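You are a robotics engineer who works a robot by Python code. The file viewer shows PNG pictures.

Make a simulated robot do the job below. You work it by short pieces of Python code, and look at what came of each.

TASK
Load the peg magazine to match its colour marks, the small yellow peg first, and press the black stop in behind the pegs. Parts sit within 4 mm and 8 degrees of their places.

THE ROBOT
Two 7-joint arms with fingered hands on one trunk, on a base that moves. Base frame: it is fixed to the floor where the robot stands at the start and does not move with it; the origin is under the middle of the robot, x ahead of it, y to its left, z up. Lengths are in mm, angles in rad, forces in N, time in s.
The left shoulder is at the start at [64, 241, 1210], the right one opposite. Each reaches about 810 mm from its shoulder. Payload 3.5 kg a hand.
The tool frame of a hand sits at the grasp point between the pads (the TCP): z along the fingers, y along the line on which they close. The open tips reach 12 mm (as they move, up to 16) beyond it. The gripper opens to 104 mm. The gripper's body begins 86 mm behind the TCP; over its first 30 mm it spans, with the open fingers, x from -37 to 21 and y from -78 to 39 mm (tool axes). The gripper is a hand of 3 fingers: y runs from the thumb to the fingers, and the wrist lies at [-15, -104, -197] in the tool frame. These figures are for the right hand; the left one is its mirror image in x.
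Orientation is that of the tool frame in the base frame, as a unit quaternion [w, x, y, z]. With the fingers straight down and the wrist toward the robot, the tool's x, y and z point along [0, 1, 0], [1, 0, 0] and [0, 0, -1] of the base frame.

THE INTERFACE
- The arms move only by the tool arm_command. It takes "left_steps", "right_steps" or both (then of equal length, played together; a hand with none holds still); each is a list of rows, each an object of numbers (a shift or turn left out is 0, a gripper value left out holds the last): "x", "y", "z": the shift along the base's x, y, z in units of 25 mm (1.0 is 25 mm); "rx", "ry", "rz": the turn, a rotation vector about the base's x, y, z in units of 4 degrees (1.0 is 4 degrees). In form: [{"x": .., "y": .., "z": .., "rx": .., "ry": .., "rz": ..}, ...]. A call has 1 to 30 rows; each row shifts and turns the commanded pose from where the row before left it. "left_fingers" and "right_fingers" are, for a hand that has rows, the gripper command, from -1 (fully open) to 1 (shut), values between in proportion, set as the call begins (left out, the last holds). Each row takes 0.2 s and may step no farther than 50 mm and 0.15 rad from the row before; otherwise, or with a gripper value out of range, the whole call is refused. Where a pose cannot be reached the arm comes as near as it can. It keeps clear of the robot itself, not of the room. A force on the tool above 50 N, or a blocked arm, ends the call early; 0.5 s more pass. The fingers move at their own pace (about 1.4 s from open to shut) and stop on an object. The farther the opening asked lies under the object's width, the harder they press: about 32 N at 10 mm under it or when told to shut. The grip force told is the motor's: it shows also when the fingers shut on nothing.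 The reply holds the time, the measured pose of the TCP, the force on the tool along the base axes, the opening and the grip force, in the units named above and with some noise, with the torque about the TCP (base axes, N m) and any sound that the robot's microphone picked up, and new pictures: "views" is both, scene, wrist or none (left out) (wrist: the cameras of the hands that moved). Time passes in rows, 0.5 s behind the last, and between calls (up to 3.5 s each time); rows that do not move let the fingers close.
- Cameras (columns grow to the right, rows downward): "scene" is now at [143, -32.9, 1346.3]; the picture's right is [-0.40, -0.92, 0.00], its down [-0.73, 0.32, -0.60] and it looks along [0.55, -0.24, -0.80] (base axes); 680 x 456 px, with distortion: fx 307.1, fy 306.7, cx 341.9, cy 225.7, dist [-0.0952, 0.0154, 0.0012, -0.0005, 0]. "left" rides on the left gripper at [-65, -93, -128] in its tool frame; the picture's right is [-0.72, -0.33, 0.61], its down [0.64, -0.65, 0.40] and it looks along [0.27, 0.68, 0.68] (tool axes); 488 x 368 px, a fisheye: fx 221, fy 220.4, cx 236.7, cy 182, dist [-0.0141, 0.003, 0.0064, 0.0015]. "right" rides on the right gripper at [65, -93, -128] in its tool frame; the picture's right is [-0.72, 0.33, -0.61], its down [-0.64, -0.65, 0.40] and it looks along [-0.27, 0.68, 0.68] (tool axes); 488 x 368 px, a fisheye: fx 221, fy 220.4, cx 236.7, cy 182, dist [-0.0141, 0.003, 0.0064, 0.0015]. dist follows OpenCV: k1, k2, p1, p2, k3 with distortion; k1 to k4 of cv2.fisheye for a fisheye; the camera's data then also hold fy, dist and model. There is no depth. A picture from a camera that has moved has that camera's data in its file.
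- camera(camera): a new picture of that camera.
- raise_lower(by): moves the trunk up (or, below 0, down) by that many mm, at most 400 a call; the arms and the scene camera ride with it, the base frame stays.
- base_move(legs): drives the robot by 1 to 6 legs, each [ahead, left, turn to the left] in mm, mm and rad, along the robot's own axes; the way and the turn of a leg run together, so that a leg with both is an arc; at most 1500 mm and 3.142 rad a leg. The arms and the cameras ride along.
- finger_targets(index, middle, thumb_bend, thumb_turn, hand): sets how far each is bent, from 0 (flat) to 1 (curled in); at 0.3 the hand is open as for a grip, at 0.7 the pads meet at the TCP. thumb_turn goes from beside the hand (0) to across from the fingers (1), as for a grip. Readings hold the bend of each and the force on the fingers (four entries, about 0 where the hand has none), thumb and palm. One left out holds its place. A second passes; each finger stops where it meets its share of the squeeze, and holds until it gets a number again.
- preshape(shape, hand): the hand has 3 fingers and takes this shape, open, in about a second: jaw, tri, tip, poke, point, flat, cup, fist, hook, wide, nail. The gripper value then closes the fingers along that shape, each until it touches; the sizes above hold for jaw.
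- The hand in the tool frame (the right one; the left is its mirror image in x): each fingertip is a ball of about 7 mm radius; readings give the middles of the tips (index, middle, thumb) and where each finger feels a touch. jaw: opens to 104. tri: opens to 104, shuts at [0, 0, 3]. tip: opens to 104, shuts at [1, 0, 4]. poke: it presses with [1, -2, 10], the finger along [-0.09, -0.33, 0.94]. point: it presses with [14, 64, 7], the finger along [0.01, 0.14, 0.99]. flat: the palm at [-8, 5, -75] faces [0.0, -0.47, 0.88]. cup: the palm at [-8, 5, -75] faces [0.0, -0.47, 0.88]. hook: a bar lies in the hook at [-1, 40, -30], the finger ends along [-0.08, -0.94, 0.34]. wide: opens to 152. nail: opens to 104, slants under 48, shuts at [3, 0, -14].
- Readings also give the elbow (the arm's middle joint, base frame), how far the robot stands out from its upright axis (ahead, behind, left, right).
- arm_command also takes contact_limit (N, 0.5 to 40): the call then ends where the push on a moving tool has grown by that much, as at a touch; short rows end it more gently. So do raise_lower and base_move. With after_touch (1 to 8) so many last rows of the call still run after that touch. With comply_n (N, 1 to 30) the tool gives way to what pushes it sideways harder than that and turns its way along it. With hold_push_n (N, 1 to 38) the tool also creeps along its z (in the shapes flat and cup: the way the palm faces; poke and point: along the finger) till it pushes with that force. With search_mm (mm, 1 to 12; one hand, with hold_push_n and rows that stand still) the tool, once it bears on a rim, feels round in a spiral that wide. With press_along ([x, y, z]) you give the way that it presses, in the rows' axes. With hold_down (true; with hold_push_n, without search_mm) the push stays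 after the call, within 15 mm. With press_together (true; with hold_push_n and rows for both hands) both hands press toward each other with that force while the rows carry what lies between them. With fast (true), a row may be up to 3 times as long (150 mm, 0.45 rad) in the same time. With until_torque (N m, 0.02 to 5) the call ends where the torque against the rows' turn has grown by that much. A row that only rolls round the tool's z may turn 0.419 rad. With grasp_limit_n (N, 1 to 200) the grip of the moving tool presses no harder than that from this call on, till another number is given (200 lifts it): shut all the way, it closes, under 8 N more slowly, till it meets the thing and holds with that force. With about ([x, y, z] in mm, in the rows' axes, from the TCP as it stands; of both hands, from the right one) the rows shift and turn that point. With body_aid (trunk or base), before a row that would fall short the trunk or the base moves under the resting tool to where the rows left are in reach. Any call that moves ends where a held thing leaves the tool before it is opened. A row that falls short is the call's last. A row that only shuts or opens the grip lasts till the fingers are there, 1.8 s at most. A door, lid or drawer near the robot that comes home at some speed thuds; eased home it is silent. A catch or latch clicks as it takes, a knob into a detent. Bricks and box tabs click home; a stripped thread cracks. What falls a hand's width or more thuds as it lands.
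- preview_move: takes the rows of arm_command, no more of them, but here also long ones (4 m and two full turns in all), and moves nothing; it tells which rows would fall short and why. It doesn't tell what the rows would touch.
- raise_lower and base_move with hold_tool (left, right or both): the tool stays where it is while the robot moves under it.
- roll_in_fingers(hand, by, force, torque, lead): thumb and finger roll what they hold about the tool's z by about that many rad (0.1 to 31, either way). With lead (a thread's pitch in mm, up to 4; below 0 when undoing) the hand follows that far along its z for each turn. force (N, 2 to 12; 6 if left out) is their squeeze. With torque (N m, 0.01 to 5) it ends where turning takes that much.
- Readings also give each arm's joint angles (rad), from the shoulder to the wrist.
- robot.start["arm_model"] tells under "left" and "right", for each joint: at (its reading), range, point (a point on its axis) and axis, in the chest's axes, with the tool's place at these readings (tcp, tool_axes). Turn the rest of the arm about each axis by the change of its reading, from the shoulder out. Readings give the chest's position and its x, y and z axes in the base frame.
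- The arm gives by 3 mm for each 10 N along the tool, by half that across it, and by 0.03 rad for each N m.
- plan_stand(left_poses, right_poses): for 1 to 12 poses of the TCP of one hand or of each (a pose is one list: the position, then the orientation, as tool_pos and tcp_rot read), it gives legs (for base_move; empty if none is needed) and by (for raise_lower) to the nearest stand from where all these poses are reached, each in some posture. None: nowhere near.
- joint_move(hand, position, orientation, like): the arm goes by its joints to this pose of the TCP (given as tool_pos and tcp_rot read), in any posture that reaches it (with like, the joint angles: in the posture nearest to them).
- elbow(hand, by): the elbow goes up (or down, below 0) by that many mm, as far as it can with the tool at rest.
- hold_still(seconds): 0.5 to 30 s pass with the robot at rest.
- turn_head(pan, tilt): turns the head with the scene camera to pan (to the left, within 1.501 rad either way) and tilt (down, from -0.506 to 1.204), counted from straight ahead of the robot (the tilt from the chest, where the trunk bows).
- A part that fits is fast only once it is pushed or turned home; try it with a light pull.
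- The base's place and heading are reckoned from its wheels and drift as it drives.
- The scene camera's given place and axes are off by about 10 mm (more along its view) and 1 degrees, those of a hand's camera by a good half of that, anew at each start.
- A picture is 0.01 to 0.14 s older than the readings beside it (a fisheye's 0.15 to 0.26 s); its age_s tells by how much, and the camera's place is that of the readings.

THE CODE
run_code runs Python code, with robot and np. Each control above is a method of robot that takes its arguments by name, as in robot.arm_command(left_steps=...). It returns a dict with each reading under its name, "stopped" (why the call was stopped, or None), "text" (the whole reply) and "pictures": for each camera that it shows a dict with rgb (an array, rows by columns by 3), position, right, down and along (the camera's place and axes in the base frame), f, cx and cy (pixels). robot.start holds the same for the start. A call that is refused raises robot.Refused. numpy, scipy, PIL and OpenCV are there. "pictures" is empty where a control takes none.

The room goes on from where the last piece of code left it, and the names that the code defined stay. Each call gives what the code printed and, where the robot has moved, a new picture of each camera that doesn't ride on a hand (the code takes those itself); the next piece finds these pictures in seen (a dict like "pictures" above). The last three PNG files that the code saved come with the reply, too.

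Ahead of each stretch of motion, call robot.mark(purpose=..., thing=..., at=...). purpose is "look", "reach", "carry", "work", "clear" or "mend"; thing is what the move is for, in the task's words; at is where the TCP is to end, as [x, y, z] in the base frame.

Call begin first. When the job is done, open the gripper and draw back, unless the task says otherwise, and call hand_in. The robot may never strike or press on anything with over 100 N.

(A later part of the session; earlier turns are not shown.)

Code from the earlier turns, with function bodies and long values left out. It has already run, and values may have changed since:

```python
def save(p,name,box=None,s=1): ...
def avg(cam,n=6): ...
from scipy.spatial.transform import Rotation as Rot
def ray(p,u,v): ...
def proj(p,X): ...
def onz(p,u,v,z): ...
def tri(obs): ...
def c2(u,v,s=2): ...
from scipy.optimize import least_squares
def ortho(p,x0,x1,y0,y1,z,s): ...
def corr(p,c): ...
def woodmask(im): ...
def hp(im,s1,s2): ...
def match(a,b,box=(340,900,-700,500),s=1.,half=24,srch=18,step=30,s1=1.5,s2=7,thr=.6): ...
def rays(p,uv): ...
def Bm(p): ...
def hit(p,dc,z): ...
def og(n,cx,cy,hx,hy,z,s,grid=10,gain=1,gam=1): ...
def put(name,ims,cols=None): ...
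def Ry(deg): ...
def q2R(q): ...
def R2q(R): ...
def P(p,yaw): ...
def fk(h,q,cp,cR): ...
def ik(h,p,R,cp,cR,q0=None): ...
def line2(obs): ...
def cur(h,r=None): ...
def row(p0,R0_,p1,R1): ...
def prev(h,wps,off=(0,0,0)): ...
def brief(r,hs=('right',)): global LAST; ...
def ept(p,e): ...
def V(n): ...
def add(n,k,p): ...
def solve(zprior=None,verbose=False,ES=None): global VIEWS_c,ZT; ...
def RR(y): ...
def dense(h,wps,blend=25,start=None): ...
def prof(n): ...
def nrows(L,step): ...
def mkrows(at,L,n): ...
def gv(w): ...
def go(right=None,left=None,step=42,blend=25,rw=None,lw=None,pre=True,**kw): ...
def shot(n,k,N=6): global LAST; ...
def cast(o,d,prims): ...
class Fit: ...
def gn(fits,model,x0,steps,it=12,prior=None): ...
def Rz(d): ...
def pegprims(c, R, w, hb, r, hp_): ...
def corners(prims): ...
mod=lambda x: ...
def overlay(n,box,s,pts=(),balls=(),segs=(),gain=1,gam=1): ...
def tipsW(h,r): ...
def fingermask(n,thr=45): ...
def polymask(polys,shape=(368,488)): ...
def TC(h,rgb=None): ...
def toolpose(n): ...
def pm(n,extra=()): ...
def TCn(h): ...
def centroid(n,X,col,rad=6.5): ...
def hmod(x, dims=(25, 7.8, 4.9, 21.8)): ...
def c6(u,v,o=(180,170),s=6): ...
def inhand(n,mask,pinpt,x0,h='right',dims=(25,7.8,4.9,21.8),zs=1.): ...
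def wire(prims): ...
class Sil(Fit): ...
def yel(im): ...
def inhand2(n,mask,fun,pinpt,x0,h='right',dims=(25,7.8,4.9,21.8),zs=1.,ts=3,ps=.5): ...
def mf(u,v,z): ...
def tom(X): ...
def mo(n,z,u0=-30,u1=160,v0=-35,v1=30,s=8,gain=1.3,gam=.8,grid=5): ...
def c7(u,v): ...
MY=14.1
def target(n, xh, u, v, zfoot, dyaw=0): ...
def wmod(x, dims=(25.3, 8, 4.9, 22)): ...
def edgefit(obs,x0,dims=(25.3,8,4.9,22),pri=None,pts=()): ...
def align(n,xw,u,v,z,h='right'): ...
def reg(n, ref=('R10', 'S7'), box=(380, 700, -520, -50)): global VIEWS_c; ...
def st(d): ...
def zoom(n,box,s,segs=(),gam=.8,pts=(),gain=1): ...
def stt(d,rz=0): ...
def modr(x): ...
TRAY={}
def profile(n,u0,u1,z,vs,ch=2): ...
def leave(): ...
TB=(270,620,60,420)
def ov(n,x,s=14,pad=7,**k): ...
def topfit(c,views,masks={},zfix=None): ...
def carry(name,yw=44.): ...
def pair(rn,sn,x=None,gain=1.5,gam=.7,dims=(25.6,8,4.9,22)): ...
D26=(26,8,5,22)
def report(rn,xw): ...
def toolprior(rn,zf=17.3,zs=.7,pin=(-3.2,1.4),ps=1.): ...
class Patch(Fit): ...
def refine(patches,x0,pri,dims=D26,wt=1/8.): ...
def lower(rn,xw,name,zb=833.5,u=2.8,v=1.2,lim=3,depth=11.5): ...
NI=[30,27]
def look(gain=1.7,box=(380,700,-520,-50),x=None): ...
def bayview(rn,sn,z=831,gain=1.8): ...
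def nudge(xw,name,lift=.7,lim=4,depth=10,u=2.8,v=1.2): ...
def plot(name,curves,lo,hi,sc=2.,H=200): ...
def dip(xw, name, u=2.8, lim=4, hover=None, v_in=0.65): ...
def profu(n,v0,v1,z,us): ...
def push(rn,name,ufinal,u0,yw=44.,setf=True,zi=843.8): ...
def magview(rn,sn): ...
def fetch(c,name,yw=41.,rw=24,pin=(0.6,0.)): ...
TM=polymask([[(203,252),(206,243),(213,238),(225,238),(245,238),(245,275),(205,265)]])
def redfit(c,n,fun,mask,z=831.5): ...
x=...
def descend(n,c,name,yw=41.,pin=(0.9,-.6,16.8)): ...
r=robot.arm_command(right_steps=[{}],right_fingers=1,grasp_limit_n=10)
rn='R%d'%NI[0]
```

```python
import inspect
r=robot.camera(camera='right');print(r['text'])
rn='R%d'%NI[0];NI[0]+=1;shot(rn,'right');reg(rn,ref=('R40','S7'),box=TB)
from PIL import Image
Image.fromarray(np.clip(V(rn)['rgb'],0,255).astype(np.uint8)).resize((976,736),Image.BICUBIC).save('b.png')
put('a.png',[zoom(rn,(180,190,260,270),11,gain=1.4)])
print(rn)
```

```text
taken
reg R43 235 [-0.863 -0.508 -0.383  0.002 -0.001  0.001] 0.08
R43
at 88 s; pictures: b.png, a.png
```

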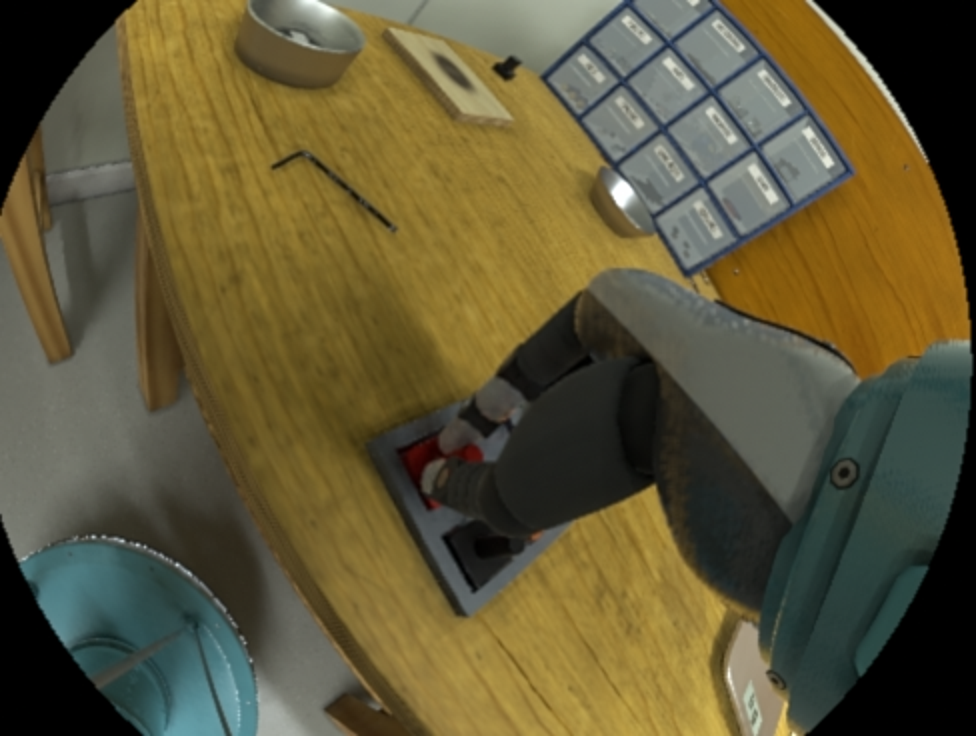

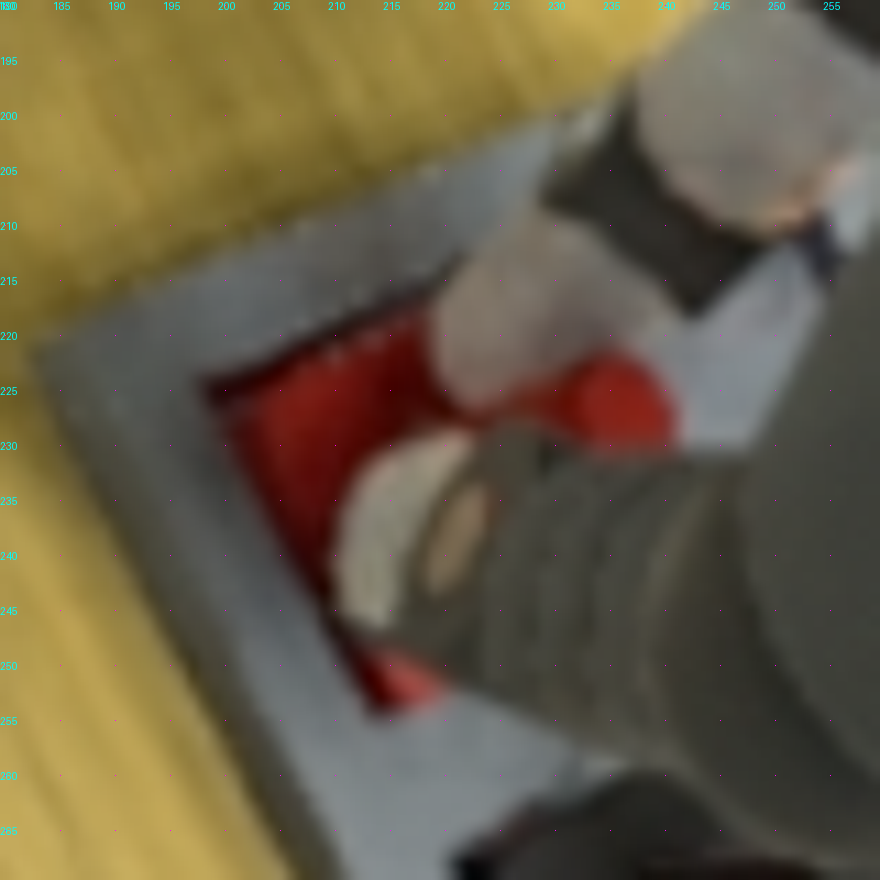

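```python
r=robot.hold_still(seconds=0.5);brief(r);print(r['text'])
```

```text
t 88.9 stopped: None
right [374.5  63.6 845.5] yaw 40.97 z [-0.003 -0.001 -1.   ] F [0.5, -0.3, 0.2] T [0.02, 0.01, 0.02] w 4.3 gf 4.5 
  tips [[0.9, 9.0, 3.9], [-8.8, -4.4, -55.0], [-0.4, -11.1, 3.0]] ff [4.1, 0.0, 0.0, 0.0, 3.9, 0.0] q [0.705, -0.112, -1.566, 1.688, 0.094, -1.395, 0.983] elbow [326.1, -294.3, 1013.3]
  > left_mean force: [-0.25, 0.13, 0.0]
  > right_mean force: [0.08, 0.35, 0.07]
  > right_touch: [[-1.4, 3.7, 4.1], -, [-2.2, -4.9, 2.9]]
t: 88.9
left_tool_pos: [620.0, 469.3, 994.7]
left_tcp_rot: [0.0, 0.476, 0.879, -0.001]
left_contact_force: [0.2, 0.2, 0.0]
left_mean force: [-0.25, 0.13, 0.0]
left_ft_torque: [0.04, 0.02, 0.01]
left_grip_width: 43.5
left_grip_force: 0.0
left_shape: jaw
left_bend: [0.53, 0.53, 0.53, 1.0]
left_finger forces: [0.0, 0.0, 0.1, 0.1, 0.1, 0.0]
left_fingertips: [[-6.1, 29.2, 4.0], [11.2, 29.8, 3.7], [0.4, -29.5, 3.6]]
left_joint angles: [0.833, 1.265, -0.7, 1.403, 0.939, -1.079, 0.709]
left_elbow: [243.6, 409.0, 1190.0]
right_tool_pos: [374.5, 63.6, 845.5]
right_tcp_rot: [-0.001, 0.415, 0.91, -0.001]
right_contact_force: [0.5, -0.3, 0.2]
right_mean force: [0.08, 0.35, 0.07]
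right_ft_torque: [0.02, 0.01, 0.02]
right_grip_width: 4.3
right_grip_force: 4.5
right_shape: tip
right_bend: [0.67, 0.98, 0.68, 1.0]
right_finger forces: [4.1, 0.0, 0.0, 0.0, 3.9, 0.0]
right_fingertips: [[0.9, 9.0, 3.9], [-8.8, -4.4, -55.0], [-0.4, -11.1, 3.0]]
right_touch: [[-1.4, 3.7, 4.1], -, [-2.2, -4.9, 2.9]]
right_joint angles: [0.705, -0.112, -1.566, 1.688, 0.094, -1.395, 0.983]
right_elbow: [326.1, -294.3, 1013.3]
trunk travel left (down, up): [-352.0, 402.0]
robot x, y, heading: [101.5, -115.4, 0.001]
stands out: [570.0, 240.0, 637.0, 299.0]
chest position: [134.5, -115.9, 1257.4]
chest axes: [[0.996, -0.0011, -0.0896], [0.0011, 1.0, 0.0], [0.0896, -0.0001, 0.996]]
head pan, tilt: [-0.449, 0.979]
at 89 s; pictures: scene
```

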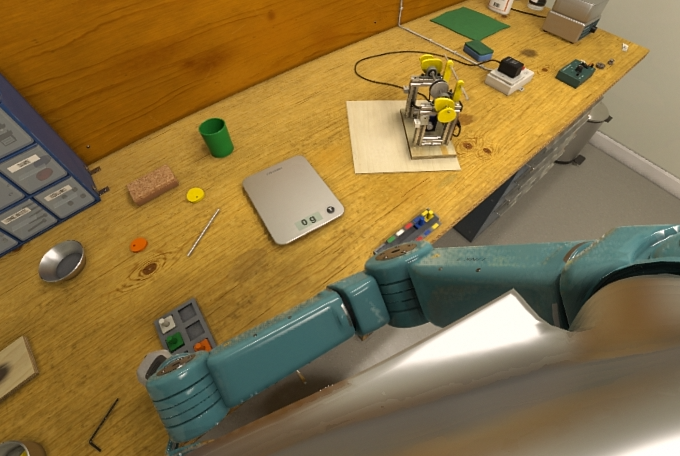

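```python
carry('red peg')
rn,sn=look()
pair(rn,sn)
Image.fromarray(np.clip(V(rn)['rgb'],0,255).astype(np.uint8)).resize((976,736),Image.BICUBIC).save('b.png')
```

```text
t 92.7 stopped: None
right [ 448.7 -356.5  866.6] yaw 44.10 z [-0.002 -0.006 -1.   ] F [-0.2, -0.2, 0.3] T [-0.02, 0.03, 0.01] w 5.4 gf 4.6 
  tips [[0.9, 9.0, 3.9], [-9.0, -2.0, -56.8], [-0.4, -11.1, 3.0]] ff [3.5, 0.1, 0.0, 0.0, 3.3, 0.0] q [0.733, 1.302, -1.306, 2.213, 0.749, -0.604, 0.363] elbow [223.9, -635.9, 1172.7]
  > right_touch: [[-0.6, 4.2, 3.9], -, [-1.4, -4.6, 3.4]]
  > right joints allow a turn about the tool's z of: [1.571, -4.014]
reg R44 235 [0.182 1.122 0.969 0.001 0.001 0.   ] 0.09
reg S33 252 [ 0.194 -0.409 -0.233 -0.001  0.001 -0.001] 0.05
R44 S33 tool [  2.203  -0.791 866.879] [array([ -3.1,   6.5, 862.9]), array([ 10.7,   2.1, 923.7]), array([  8.1, -10.2, 863.9])]
at 93 s; pictures: scene, a.png, b.png
```

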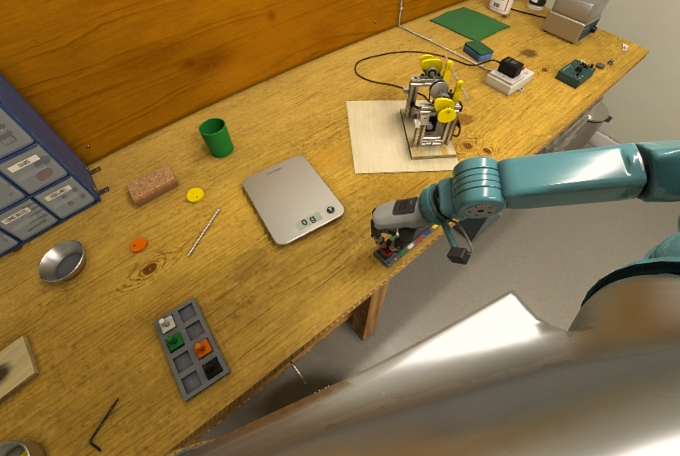

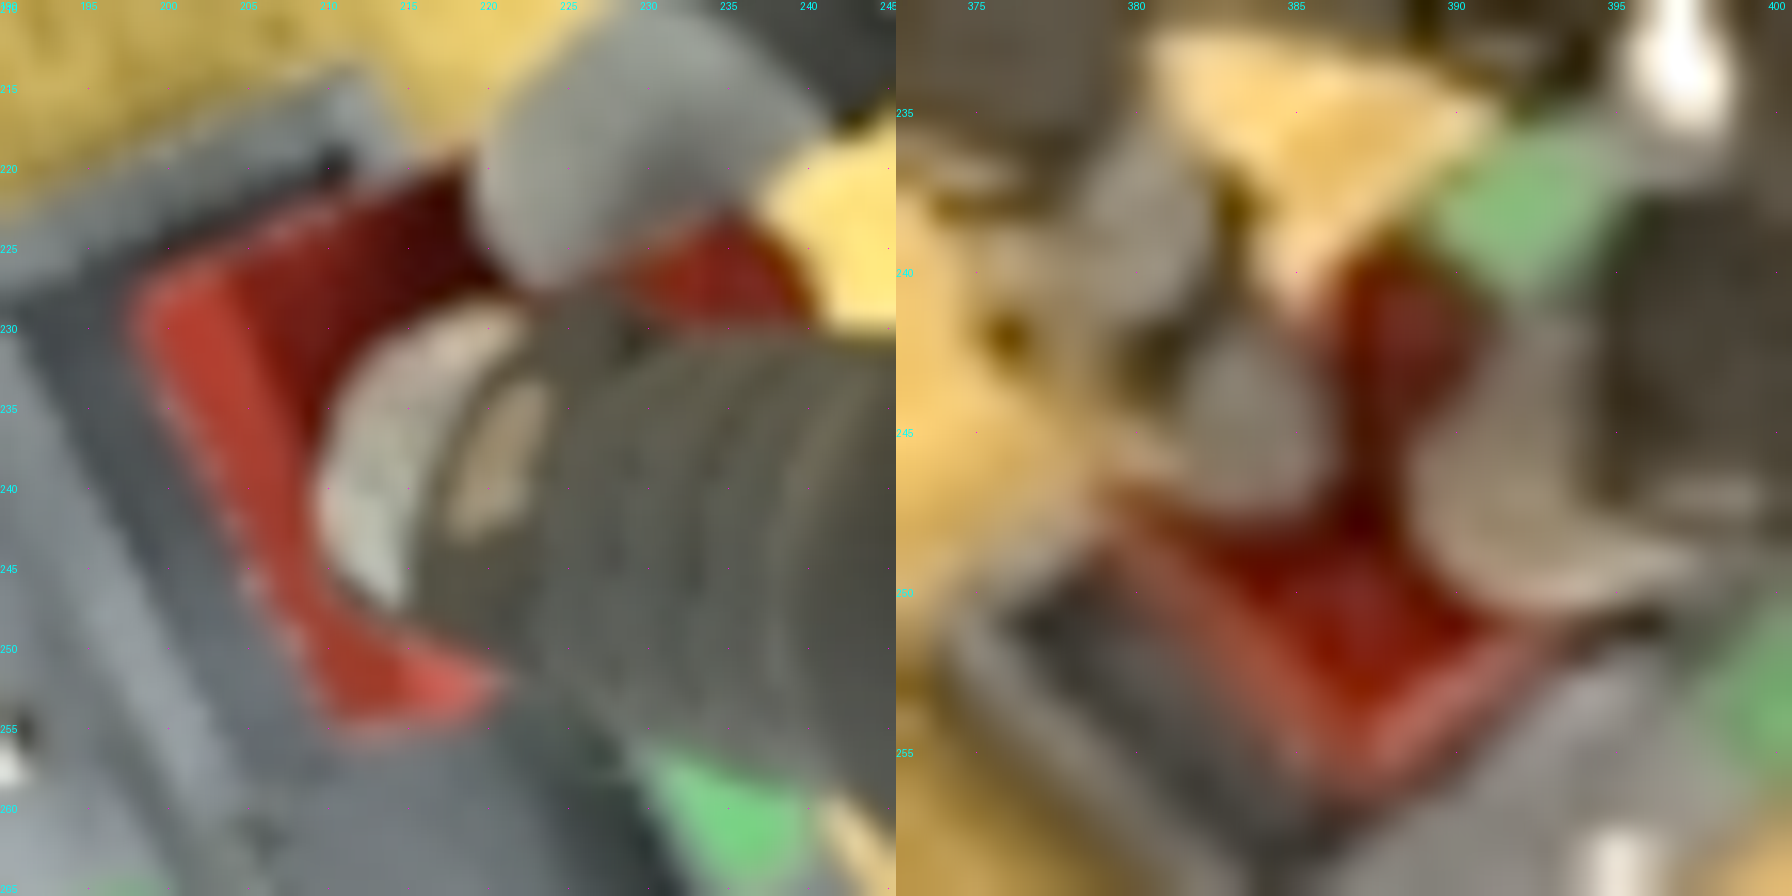

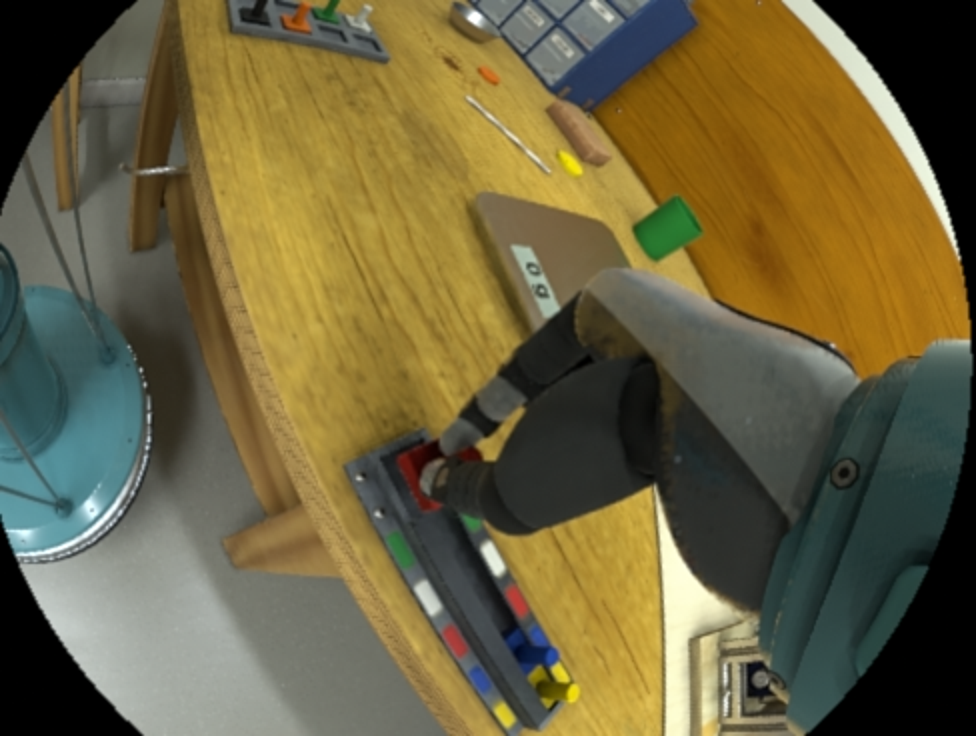

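```python
pc,Rc=toolpose(rn);x0=np.array([*tom(pc+Rc@[-.5,0,16.3]),0,0,0.]);print(x0)
obs=[(rn,'nb',[(199,232.5),(202.5,240),(205.5,246.2),(209,253)],.3),(rn,'nt',[(204,227.5),(206.3,232.5),(208.5,237.5)],.4),(rn,'lt',[(205,224.3),(210,222.4),(217,219.8)],.35),(rn,'rv',[(212.5,255.3),(216,254.6)],.4),
     (sn,'lt',[(381,248.3),(384,251.2),(386.7,254)],.3),(sn,'nt',[(388.5,253.6),(391,251.5)],.3),(sn,'nb',[(388.5,256),(392,252.9)],.3),(sn,'lb',[(380.5,250),(383,252.7),(385.5,255.3)],.3)]
xw=edgefit(obs,x0,D26,toolprior(rn,16.3,.7,(-.5,0),1.));report(rn,xw);pair(rn,sn,xw,dims=D26)
```

```text
[  2.731  -0.566 850.581   0.      0.      0.   ]
[  3.896  -0.417 851.634  -3.861  -8.862  -1.728] sd [0.152 0.297 0.433 0.956 1.775 1.586] res [-0.3 -0.1 -0.2 -0.7 -0.7 -0.5 -0.1  0.5  0.5  0.7 -1.3  0.1  0.2  0.4
  0.   1.3  0.4  1.7  0.1 -0.  -0.6 -0.9 -1.5 -1.8  1.3]
foot top in tool [-1.588 -0.459 15.253] pin at z=3 [-2.265  1.309  3.147] bottom centre [  4.136  -1.65  843.734]
at 93 s; pictures: a.png
```

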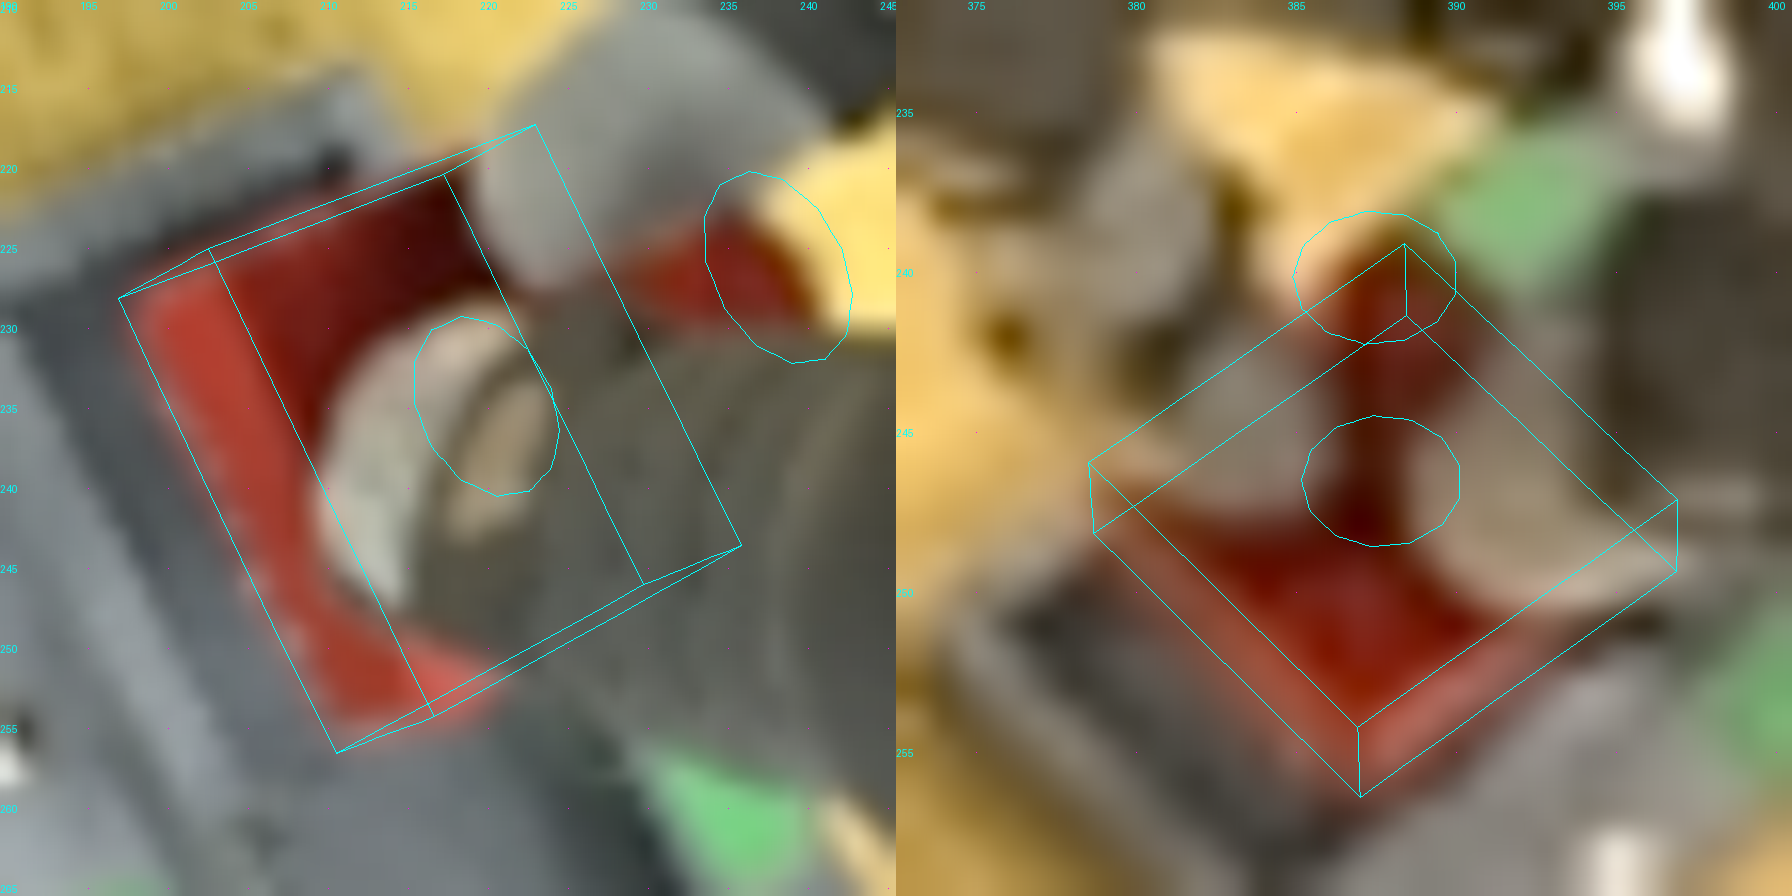

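```python
pts=[(rn,(236.2,228.6),.35),(sn,(388.7,241.3),.3)]
obs=[(rn,'nb',[(199,232.5),(202.5,240),(205.5,246.2),(209,253)],.3),(rn,'nt',[(204,227.5),(206.3,232.5),(208.5,237.5)],.4),(rn,'lt',[(205,224.3),(210,222.4),(217,219.8)],.35),(rn,'rv',[(212.5,255.3),(216,254.6)],.4),(rn,'rt',[(220,253.3)],.4),
     (sn,'lt',[(381,248.3),(384,251.2),(386.7,254)],.3),(sn,'nt',[(388.5,253.6),(391,251.5)],.3),(sn,'nb',[(388.5,256),(392,252.9)],.3),(sn,'lb',[(380.5,250),(383,252.7),(385.5,255.3)],.3)]
xw=edgefit(obs,x0,D26,toolprior(rn,16.3,.7,(-.5,0),1.),pts);report(rn,xw);pair(rn,sn,xw,dims=D26)
put('b.png',[zoom('R43',(190,210,246,266),16,gain=1.5,gam=.7),zoom(rn,(190,210,246,266),16,gain=1.5,gam=.7)])
```

```text
[  4.029  -0.009 851.528  -3.454  -1.555  -0.026] sd [0.153 0.26  0.401 0.873 0.856 0.742] res [ 0.8  0.5  0.1 -0.9 -2.3 -2.4 -2.2 -0.3 -0.   0.6 -0.9 -0.2  1.9 -0.5
  0.2  0.4  1.   0.   2.9  1.2 -0.4 -0.4 -0.2  1.6 -1.  -0.2 -1.9 -1.3
 -1.6  0.1]
foot top in tool [-1.907 -0.171 15.36 ] pin at z=3 [-2.122  0.07   3.004] bottom centre [  4.033  -0.226 843.531]
at 93 s; pictures: a.png, b.png
```

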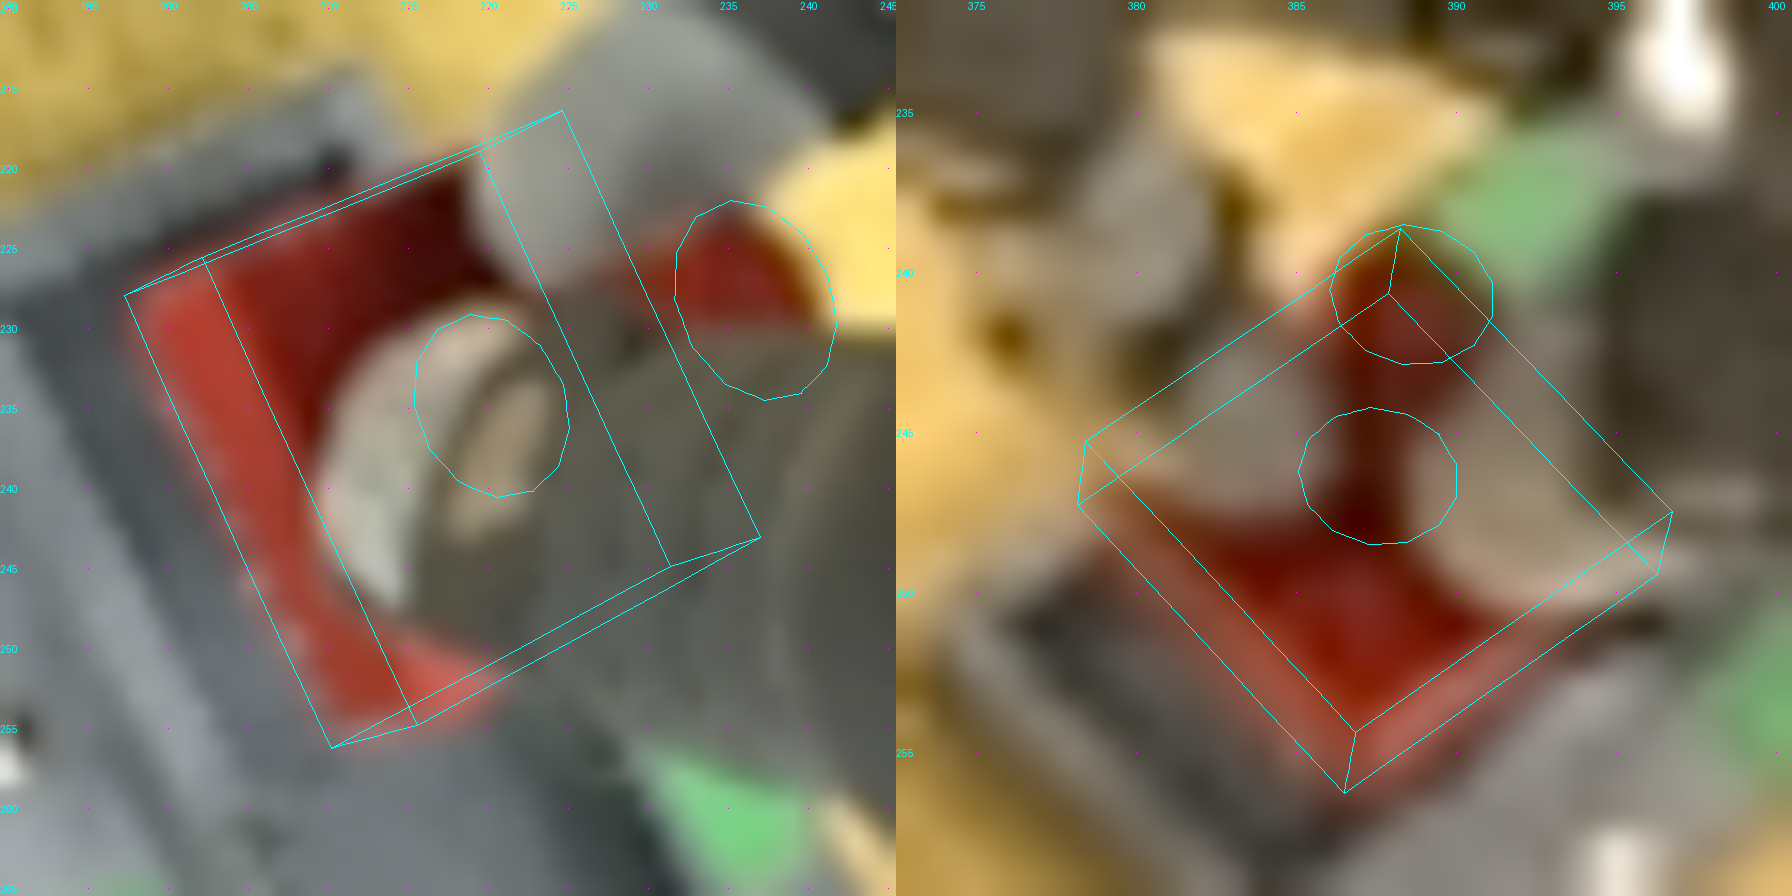

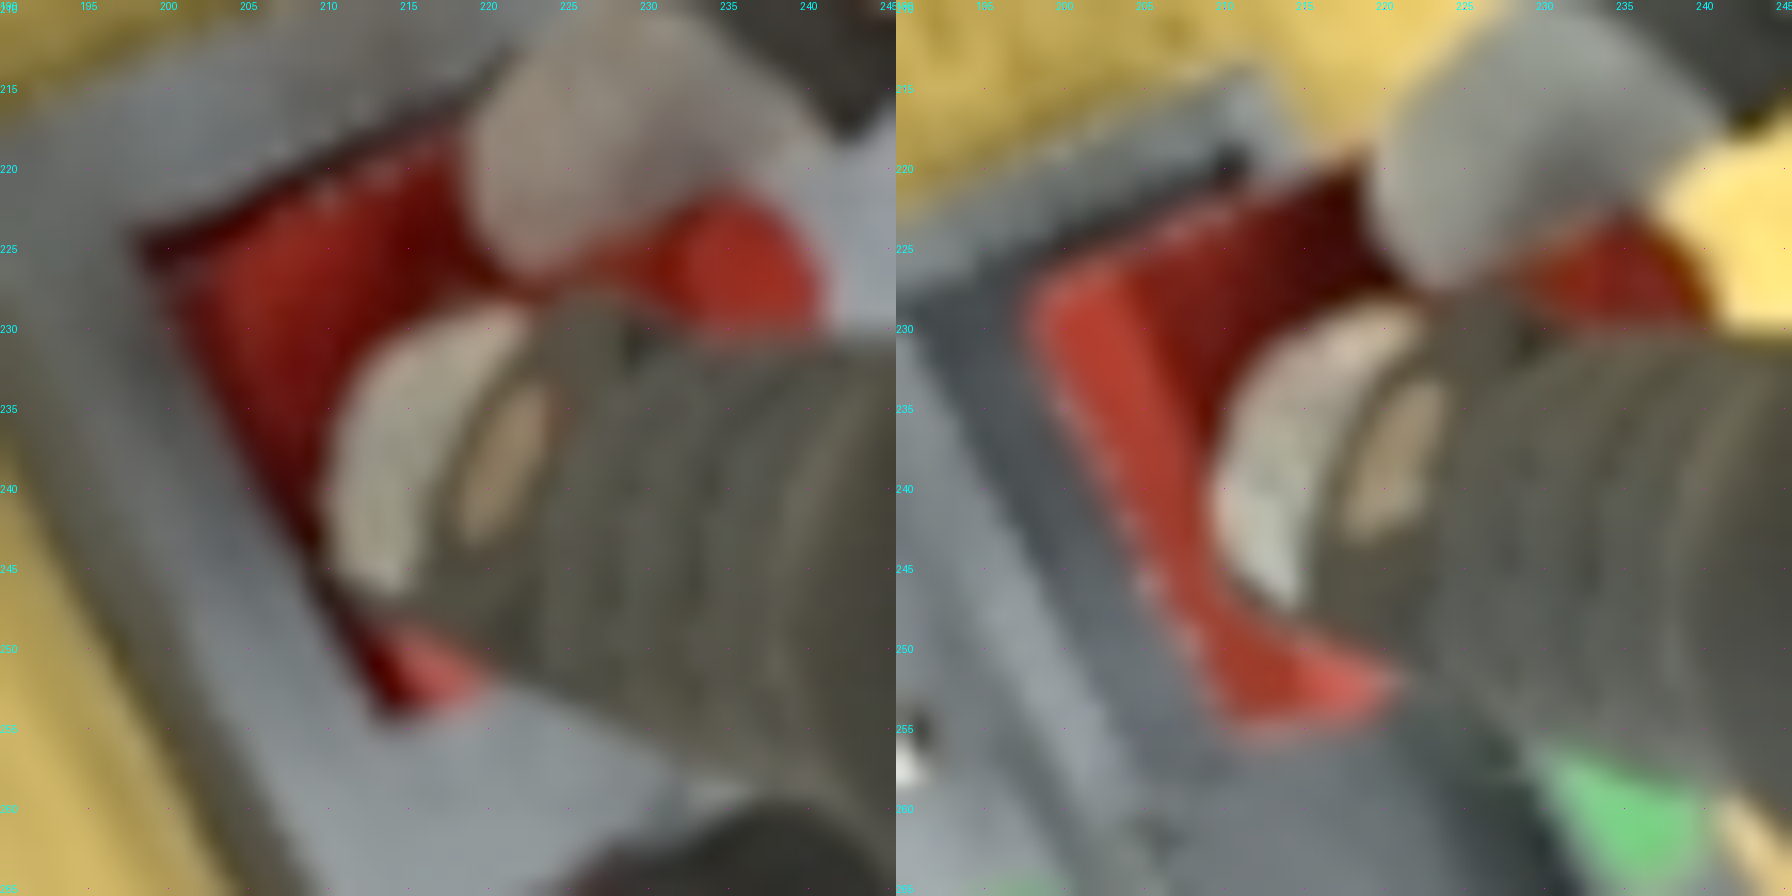

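```python
from scipy.ndimage import map_coordinates
def chan(n,k):
    a=V(n)['rgb'].astype(float);Y=a@[.299,.587,.114]
    return {'Y':Y,'Cr':a[...,0]-Y,'Cb':a[...,2]-Y,'G':a[...,1]-(a[...,0]+a[...,2])/2}[k]
def trace(n,a,b,k,N=8,half=2.5,along=1.):
    I=chan(n,k);a=np.array(a,float);b=np.array(b,float);d=(b-a)/np.linalg.norm(b-a);nn=np.array([-d[1],d[0]]);out=[]
    s=np.linspace(-half,half,51)
    for t in np.linspace(0,1,N):
        c=a+(b-a)*t;P=np.mean([map_coordinates(I,[(c+e*d)[1]+s*nn[1],(c+e*d)[0]+s*nn[0]],order=3) for e in np.linspace(-along,along,7)],0)
        g=np.gradient(P);g*=np.sign(P[-1]-P[0]);w=np.clip(g-.35*g.max(),0,None);o=(w*s).sum()/w.sum();out.append(c+o*nn)
    return np.array(out)
E={}
E['nb']=trace(rn,(198.6,232),(209,253),'Cr',10);E['nt']=trace(rn,(203.6,227.8),(207.7,236),'Y',5,half=2,along=.7);E['lt']=trace(rn,(205,224.3),(216.5,220),'Y',6,half=2);E['ltc']=trace(rn,(200,226.3),(216.5,220),'Cr',8)
E['slb']=trace(sn,(380.5,250),(385.5,255.3),'Cr',5,half=2,along=.6);E['snb']=trace(sn,(388.5,256),(392,252.9),'Cr',4,half=2,along=.6)
E['slt']=trace(sn,(382,249.4),(386,253.3),'Y',5,half=1.3,along=.6);E['snt']=trace(sn,(388,254),(390.7,251.8),'Y',4,half=1.3,along=.6)
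def planedir(n,P,z):
    X=np.array([tom(onz(V(n),*p,z)) for p in P]);c=X.mean(0);u,s,vt=np.linalg.svd(X[:,:2]-c[:2]);d=vt[0];a=np.degrees(np.arctan2(d[1],d[0]));return c.round(2),round((a+45)%90-45,2),((X[:,:2]-c[:2])@vt[1]).round(2)
for k,n,z in [('nb',rn,843.5),('nt',rn,851.5),('lt',rn,851.5),('ltc',rn,851.5),('slb',sn,843.5),('snb',sn,843.5),('slt',sn,851.5),('snt',sn,851.5)]: print(k,planedir(n,E[k],z))
print({k:v.round(2).tolist() for k,v in E.items()})
```

```text
nb (array([  3.56, -12.8 , 843.5 ]), np.float64(-1.74), array([ 0.06,  0.01,  0.01, -0.01, -0.02,  0.01, -0.16, -0.13,  0.15,
        0.09]))
nt (array([ -3.89, -11.72, 851.5 ]), np.float64(-3.12), array([-0.04, -0.03,  0.04,  0.15, -0.13]))
lt (array([ -9.19,  -2.67, 851.5 ]), np.float64(-7.28), array([-0.08,  0.19,  0.38, -0.76,  0.02,  0.25]))
ltc (array([ -9.27,  -5.37, 851.5 ]), np.float64(-4.52), array([-0.46, -0.23,  0.01,  0.36,  0.53,  0.55,  0.3 , -1.07]))
slb (array([ -9.77,  -1.85, 843.5 ]), np.float64(1.77), array([ 0.01, -0.09,  0.04,  0.16, -0.12]))
snb (array([ -0.89, -13.72, 843.5 ]), np.float64(-1.74), array([ 0.09, -0.08, -0.1 ,  0.09]))
slt (array([ -8.85,  -3.47, 851.5 ]), np.float64(-1.14), array([ 0.25, -0.23, -0.11, -0.11,  0.19]))
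snt (array([ -3.46, -12.4 , 851.5 ]), np.float64(-3.45), array([ 0.07, -0.09, -0.04,  0.05]))
{'nb': [[198.93, 231.84], [200.01, 234.21], [201.14, 236.55], [202.25, 238.91], [203.38, 241.25], [204.55, 243.58], [205.55, 245.99], [206.73, 248.31], [208.14, 250.52], [209.25, 252.88]], 'nt': [[203.77, 227.71], [204.71, 229.81], [205.6, 231.93], [206.45, 234.06], [207.67, 236.01]], 'lt': [[204.89, 223.99], [207.12, 222.96], [209.39, 222.01], [212.21, 222.54], [214.23, 220.94], [216.48, 219.95]], 'ltc': [[200.2, 226.83], [202.46, 225.67], [204.72, 224.51], [206.92, 223.21], [209.21, 222.13], [211.56, 221.21], [214.02, 220.59], [216.96, 221.2]], 'slb': [[380.16, 250.32], [381.53, 251.54], [382.82, 252.82], [384.12, 254.1], [385.55, 255.26]], 'snb': [[388.26, 255.73], [389.46, 254.74], [390.71, 253.79], [392.02, 252.93]], 'slt': [[382.09, 249.31], [383.22, 250.15], [384.16, 251.18], [385.14, 252.18], [386.02, 253.28]], 'snt': [[387.8, 253.75], [388.7, 253.02], [389.67, 252.38], [390.65, 251.74]]}
at 93 s; pictures: none, as the robot has not moved
```

```python
obs=[(rn,'nb',E['nb'],.25),(rn,'nt',E['nt'],.35),(rn,'lt',E['lt'][[0,1,2,4,5]],.35),(rn,'rv',[(212.5,255.3),(216,254.6)],.4),(rn,'rt',[(220,253.3)],.4),
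     (sn,'lt',E['slt'],.35),(sn,'nt',E['snt'],.35),(sn,'nb',E['snb'],.4),(sn,'lb',E['slb'],.4)]
xw=edgefit(obs,xw,D26,toolprior(rn,16.0,.7,(-1.5,0),1.),pts);report(rn,xw)
def pegpath(xw,seq,u=2.8,h='right',dims=D26):
    p,R=cur(h);Rp=wmod(xw,dims)[0][2];c=mf(*xw[:3]);ps=[(p,R)]
    for v,z,roll in seq:
        Rn=wmod([0,0,0,0,roll,0])[0][2];cn=mf(u,v,z)+Rn[:,2]*dims[1];D=Rn@Rp.T;ps.append((cn+D@(p-c),D@R))
    return [row(*ps[i],*ps[i+1]) for i in range(len(seq))],ps
rows,ps=pegpath(xw,[(.8,840,2),(1.6,836.5,4.5),(2.1,834.2,6)])
print(rows,ps[-1][0],robot.preview_move(right_steps=rows)['text'][:200])
```

```text
[  3.864   0.109 851.678  -2.928  -1.305   0.325] sd [0.129 0.237 0.38  0.728 0.726 0.733] res [ 0.8  0.8  0.6  0.4  0.3 -0.   0.4  0.1 -1.2 -1.2 -1.4 -1.4 -1.2 -0.9
 -1.7 -0.9 -1.2 -1.2  1.3  1.2 -0.5  0.   2.1 -0.   0.7  0.6  0.7  0.4
  0.1 -0.1  0.   0.2  1.5  1.2  1.1  1.2 -1.3 -0.9 -0.7 -0.5  0.1  2.
 -1.3 -0.2 -2.1 -1.1 -0.6  0.2]
foot top in tool [-1.823  0.013 15.209] pin at z=3 [-2.074  0.167  3.004] bottom centre [  3.818  -0.073 843.68 ]
[{'x': -0.033727595804787146, 'y': 0.032531631826329885, 'z': -0.15528303540565047, 'rx': 0.11872686441989248, 'ry': -0.8239589275966149, 'rz': 0.7305571540642521}, {'x': -0.007263787743197554, 'y': -0.001824537370687267, 'z': -0.14765901298614154, 'rx': 0.15225938236626407, 'ry': -0.6061700095529668, 'rz': 2.3768521065088952e-16}, {'x': -0.003413988902480014, 'y': -0.0008575347402620537, 'z': -0.0974197802737217, 'rx': 0.09135562941975854, 'ry': -0.36370200573178035, 'rz': -1.6619054161441897e-15}] [ 447.59  -355.754  856.591] every row is in reach
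right fingertips at the last pose, as now bent (base frame): [[455.0, -349.0, 853.0], [448.0, -365.0, 913.0], [442.0, -364.0, 852.0]]
at 93 s; pictures: scene
```

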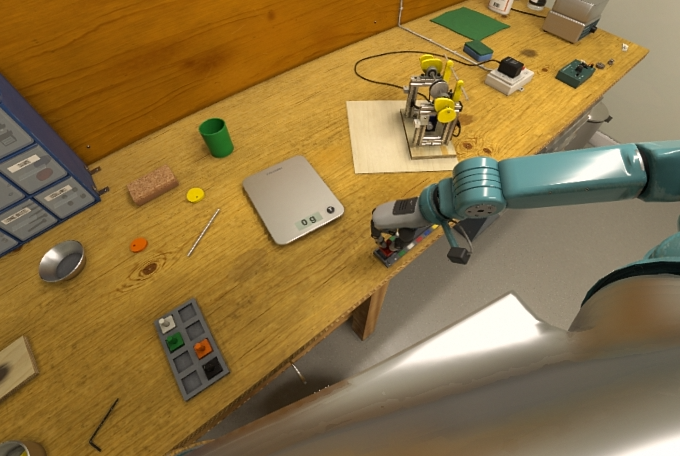

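```python
xw[3]=-2.5
rows,ps=pegpath(xw,[(.8,840,2),(1.6,836.5,4.5),(2.1,834.2,6)])
robot.mark(purpose='carry',thing='red peg',at=[float(a) for a in ps[-1][0]])
r=robot.arm_command(right_steps=rows,contact_limit=3);brief(r)
def inhand(rn,xw,dims=D26):
    pc,Rc=toolpose(rn);return Rc.T@(mf(*xw[:3])-pc),Rc.T@wmod(xw,dims)[0][2]
def fromhand(rn,ih):
    pc,Rc=toolpose(rn);c=tom(pc+Rc@ih[0]);M=Rz(MY-90).T@Rc@ih[1]
    s=least_squares(lambda a:(Rot.from_rotvec(np.radians([a[1],a[2],0])).as_matrix()@Rz(a[0])-M).ravel(),[0,0,0]);return np.array([*c,*s.x])
IH=inhand(rn,xw);rn,sn=look();xw=fromhand(rn,IH);print(xw);report(rn,xw);pair(rn,sn,xw,dims=D26)
```

```text
t 93.7 stopped: None
right [ 450.  -355.9  856.6] yaw 46.71 z [ 0.128  0.024 -0.992] F [-0.6, 0.5, -0.4] T [0.01, -0.04, -0.03] w 5.4 gf 4.7 
  tips [[0.9, 9.0, 3.9], [-9.0, -2.0, -56.8], [-0.4, -11.1, 3.0]] ff [3.4, 0.1, 0.0, 0.0, 3.3, 0.1] q [0.6, 1.321, -1.274, 2.208, 0.471, -0.452, 0.476] elbow [212.3, -640.6, 1169.9]
  > right_touch: [[-0.4, 3.9, 3.9], -, [-1.9, -4.3, 2.6]]
  > right joints allow a turn about the tool's z of: [2.269, 0.0]
reg R45 225 [ 0.86   1.104  0.224 -0.    -0.006 -0.002] 0.11
reg S34 262 [ 0.252 -0.368 -0.235 -0.001  0.001 -0.   ] 0.06
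R45 S34 tool [  0.244  -0.358 857.33 ] [array([ -5.3,   7.2, 854.3]), array([  8.6,  -4.3, 914.1]), array([  6.6,  -9.1, 853.3])]
[  1.861   2.515 842.371   0.008   5.9     0.278]
foot top in tool [-1.823  0.013 15.209] pin at z=3 [-2.074  0.167  3.004] bottom centre [  1.822   3.337 834.414]
at 94 s; pictures: scene, a.png
```

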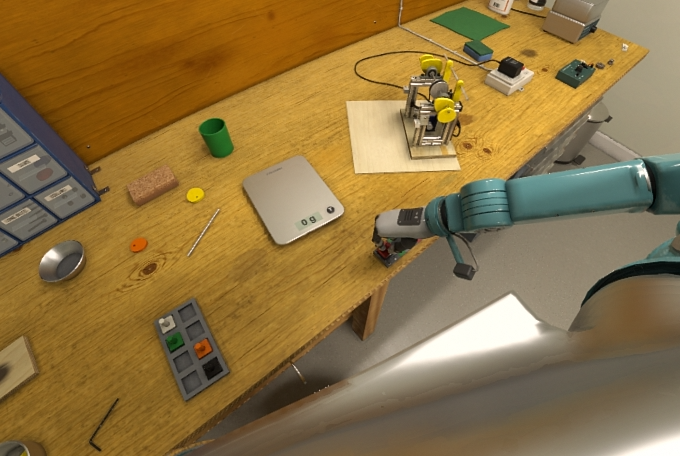

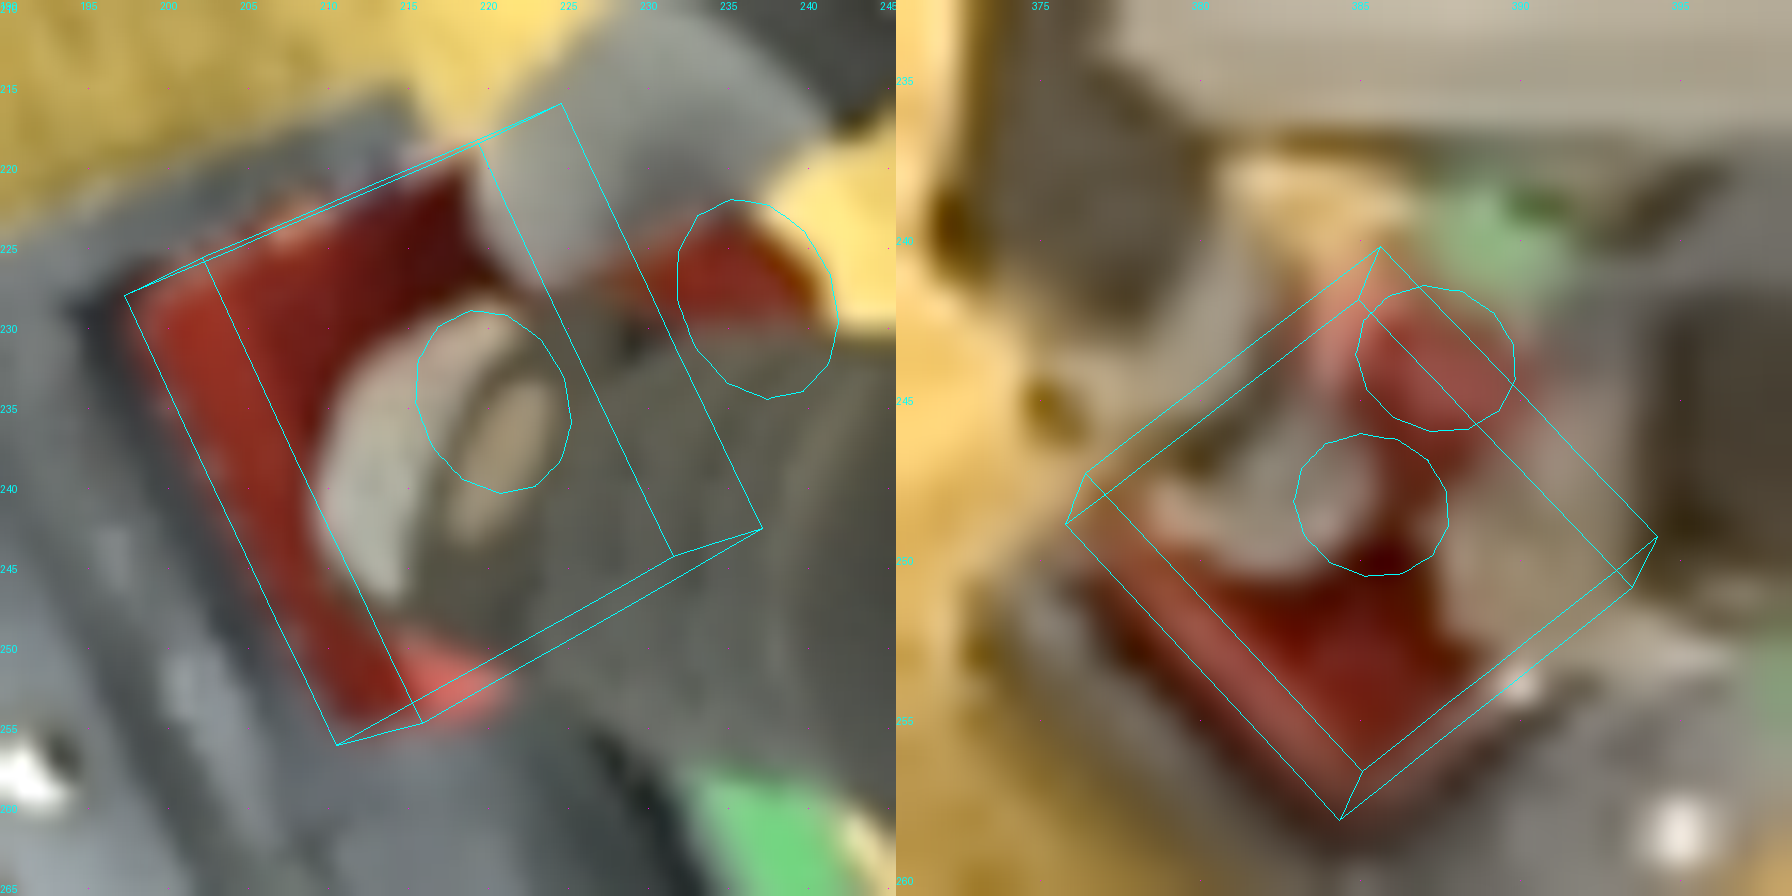

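```python
for j in robot.start['arm_model']['right']['joints'] if 'joints' in robot.start['arm_model']['right'] else []: print(j)
print(robot.start['arm_model']['right'] if 'joints' not in robot.start['arm_model']['right'] else '')
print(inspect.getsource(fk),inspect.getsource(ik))
seq=[(2.6,832.6,6),(2.0,831.3,6),(1.2,830.7,6),(.7,830.,5.5),(.7,828.8,4.5),(.8,827.3,3.3),(1.,825.8,2),(1.1,824.4,.8),(1.2,823,0),(1.2,821.8,0)]
rows,ps=pegpath(xw,seq);print(robot.preview_move(right_steps=rows)['text']);print([p.round(1) for p,_ in ps])
```

```text
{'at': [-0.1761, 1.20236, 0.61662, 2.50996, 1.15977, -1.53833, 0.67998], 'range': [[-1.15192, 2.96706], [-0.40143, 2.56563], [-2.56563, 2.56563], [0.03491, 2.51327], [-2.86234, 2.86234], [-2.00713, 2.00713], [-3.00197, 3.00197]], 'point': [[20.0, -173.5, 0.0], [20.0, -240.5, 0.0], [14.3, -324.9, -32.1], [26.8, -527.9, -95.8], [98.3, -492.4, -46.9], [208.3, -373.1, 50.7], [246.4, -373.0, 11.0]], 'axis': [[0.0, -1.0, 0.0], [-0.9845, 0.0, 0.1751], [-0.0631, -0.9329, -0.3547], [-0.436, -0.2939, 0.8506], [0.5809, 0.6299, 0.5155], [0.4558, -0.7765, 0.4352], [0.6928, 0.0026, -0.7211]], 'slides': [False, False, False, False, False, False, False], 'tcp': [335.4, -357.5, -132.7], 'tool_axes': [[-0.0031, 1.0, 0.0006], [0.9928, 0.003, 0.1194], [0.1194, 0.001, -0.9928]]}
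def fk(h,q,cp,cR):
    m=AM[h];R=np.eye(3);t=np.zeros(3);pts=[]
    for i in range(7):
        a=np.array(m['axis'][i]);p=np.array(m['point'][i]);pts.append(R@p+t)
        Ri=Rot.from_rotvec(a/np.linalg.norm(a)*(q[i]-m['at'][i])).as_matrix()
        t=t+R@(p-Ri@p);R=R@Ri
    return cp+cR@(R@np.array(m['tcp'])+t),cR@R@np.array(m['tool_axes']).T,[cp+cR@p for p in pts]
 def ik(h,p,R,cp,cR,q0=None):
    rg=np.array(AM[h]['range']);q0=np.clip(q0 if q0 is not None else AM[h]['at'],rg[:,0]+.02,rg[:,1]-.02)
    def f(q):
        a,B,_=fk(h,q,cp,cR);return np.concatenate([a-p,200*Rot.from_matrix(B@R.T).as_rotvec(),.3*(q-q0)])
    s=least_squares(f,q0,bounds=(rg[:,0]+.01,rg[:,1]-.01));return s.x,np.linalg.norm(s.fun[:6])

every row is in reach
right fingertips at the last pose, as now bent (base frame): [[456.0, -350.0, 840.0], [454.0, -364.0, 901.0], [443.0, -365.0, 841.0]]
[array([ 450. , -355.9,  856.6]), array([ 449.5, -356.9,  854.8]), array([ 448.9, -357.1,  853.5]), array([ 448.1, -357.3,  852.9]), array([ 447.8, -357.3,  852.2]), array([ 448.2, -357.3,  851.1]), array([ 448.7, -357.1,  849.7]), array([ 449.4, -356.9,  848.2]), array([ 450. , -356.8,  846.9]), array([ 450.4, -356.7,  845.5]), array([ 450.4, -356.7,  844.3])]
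at 94 s; pictures: scene
```

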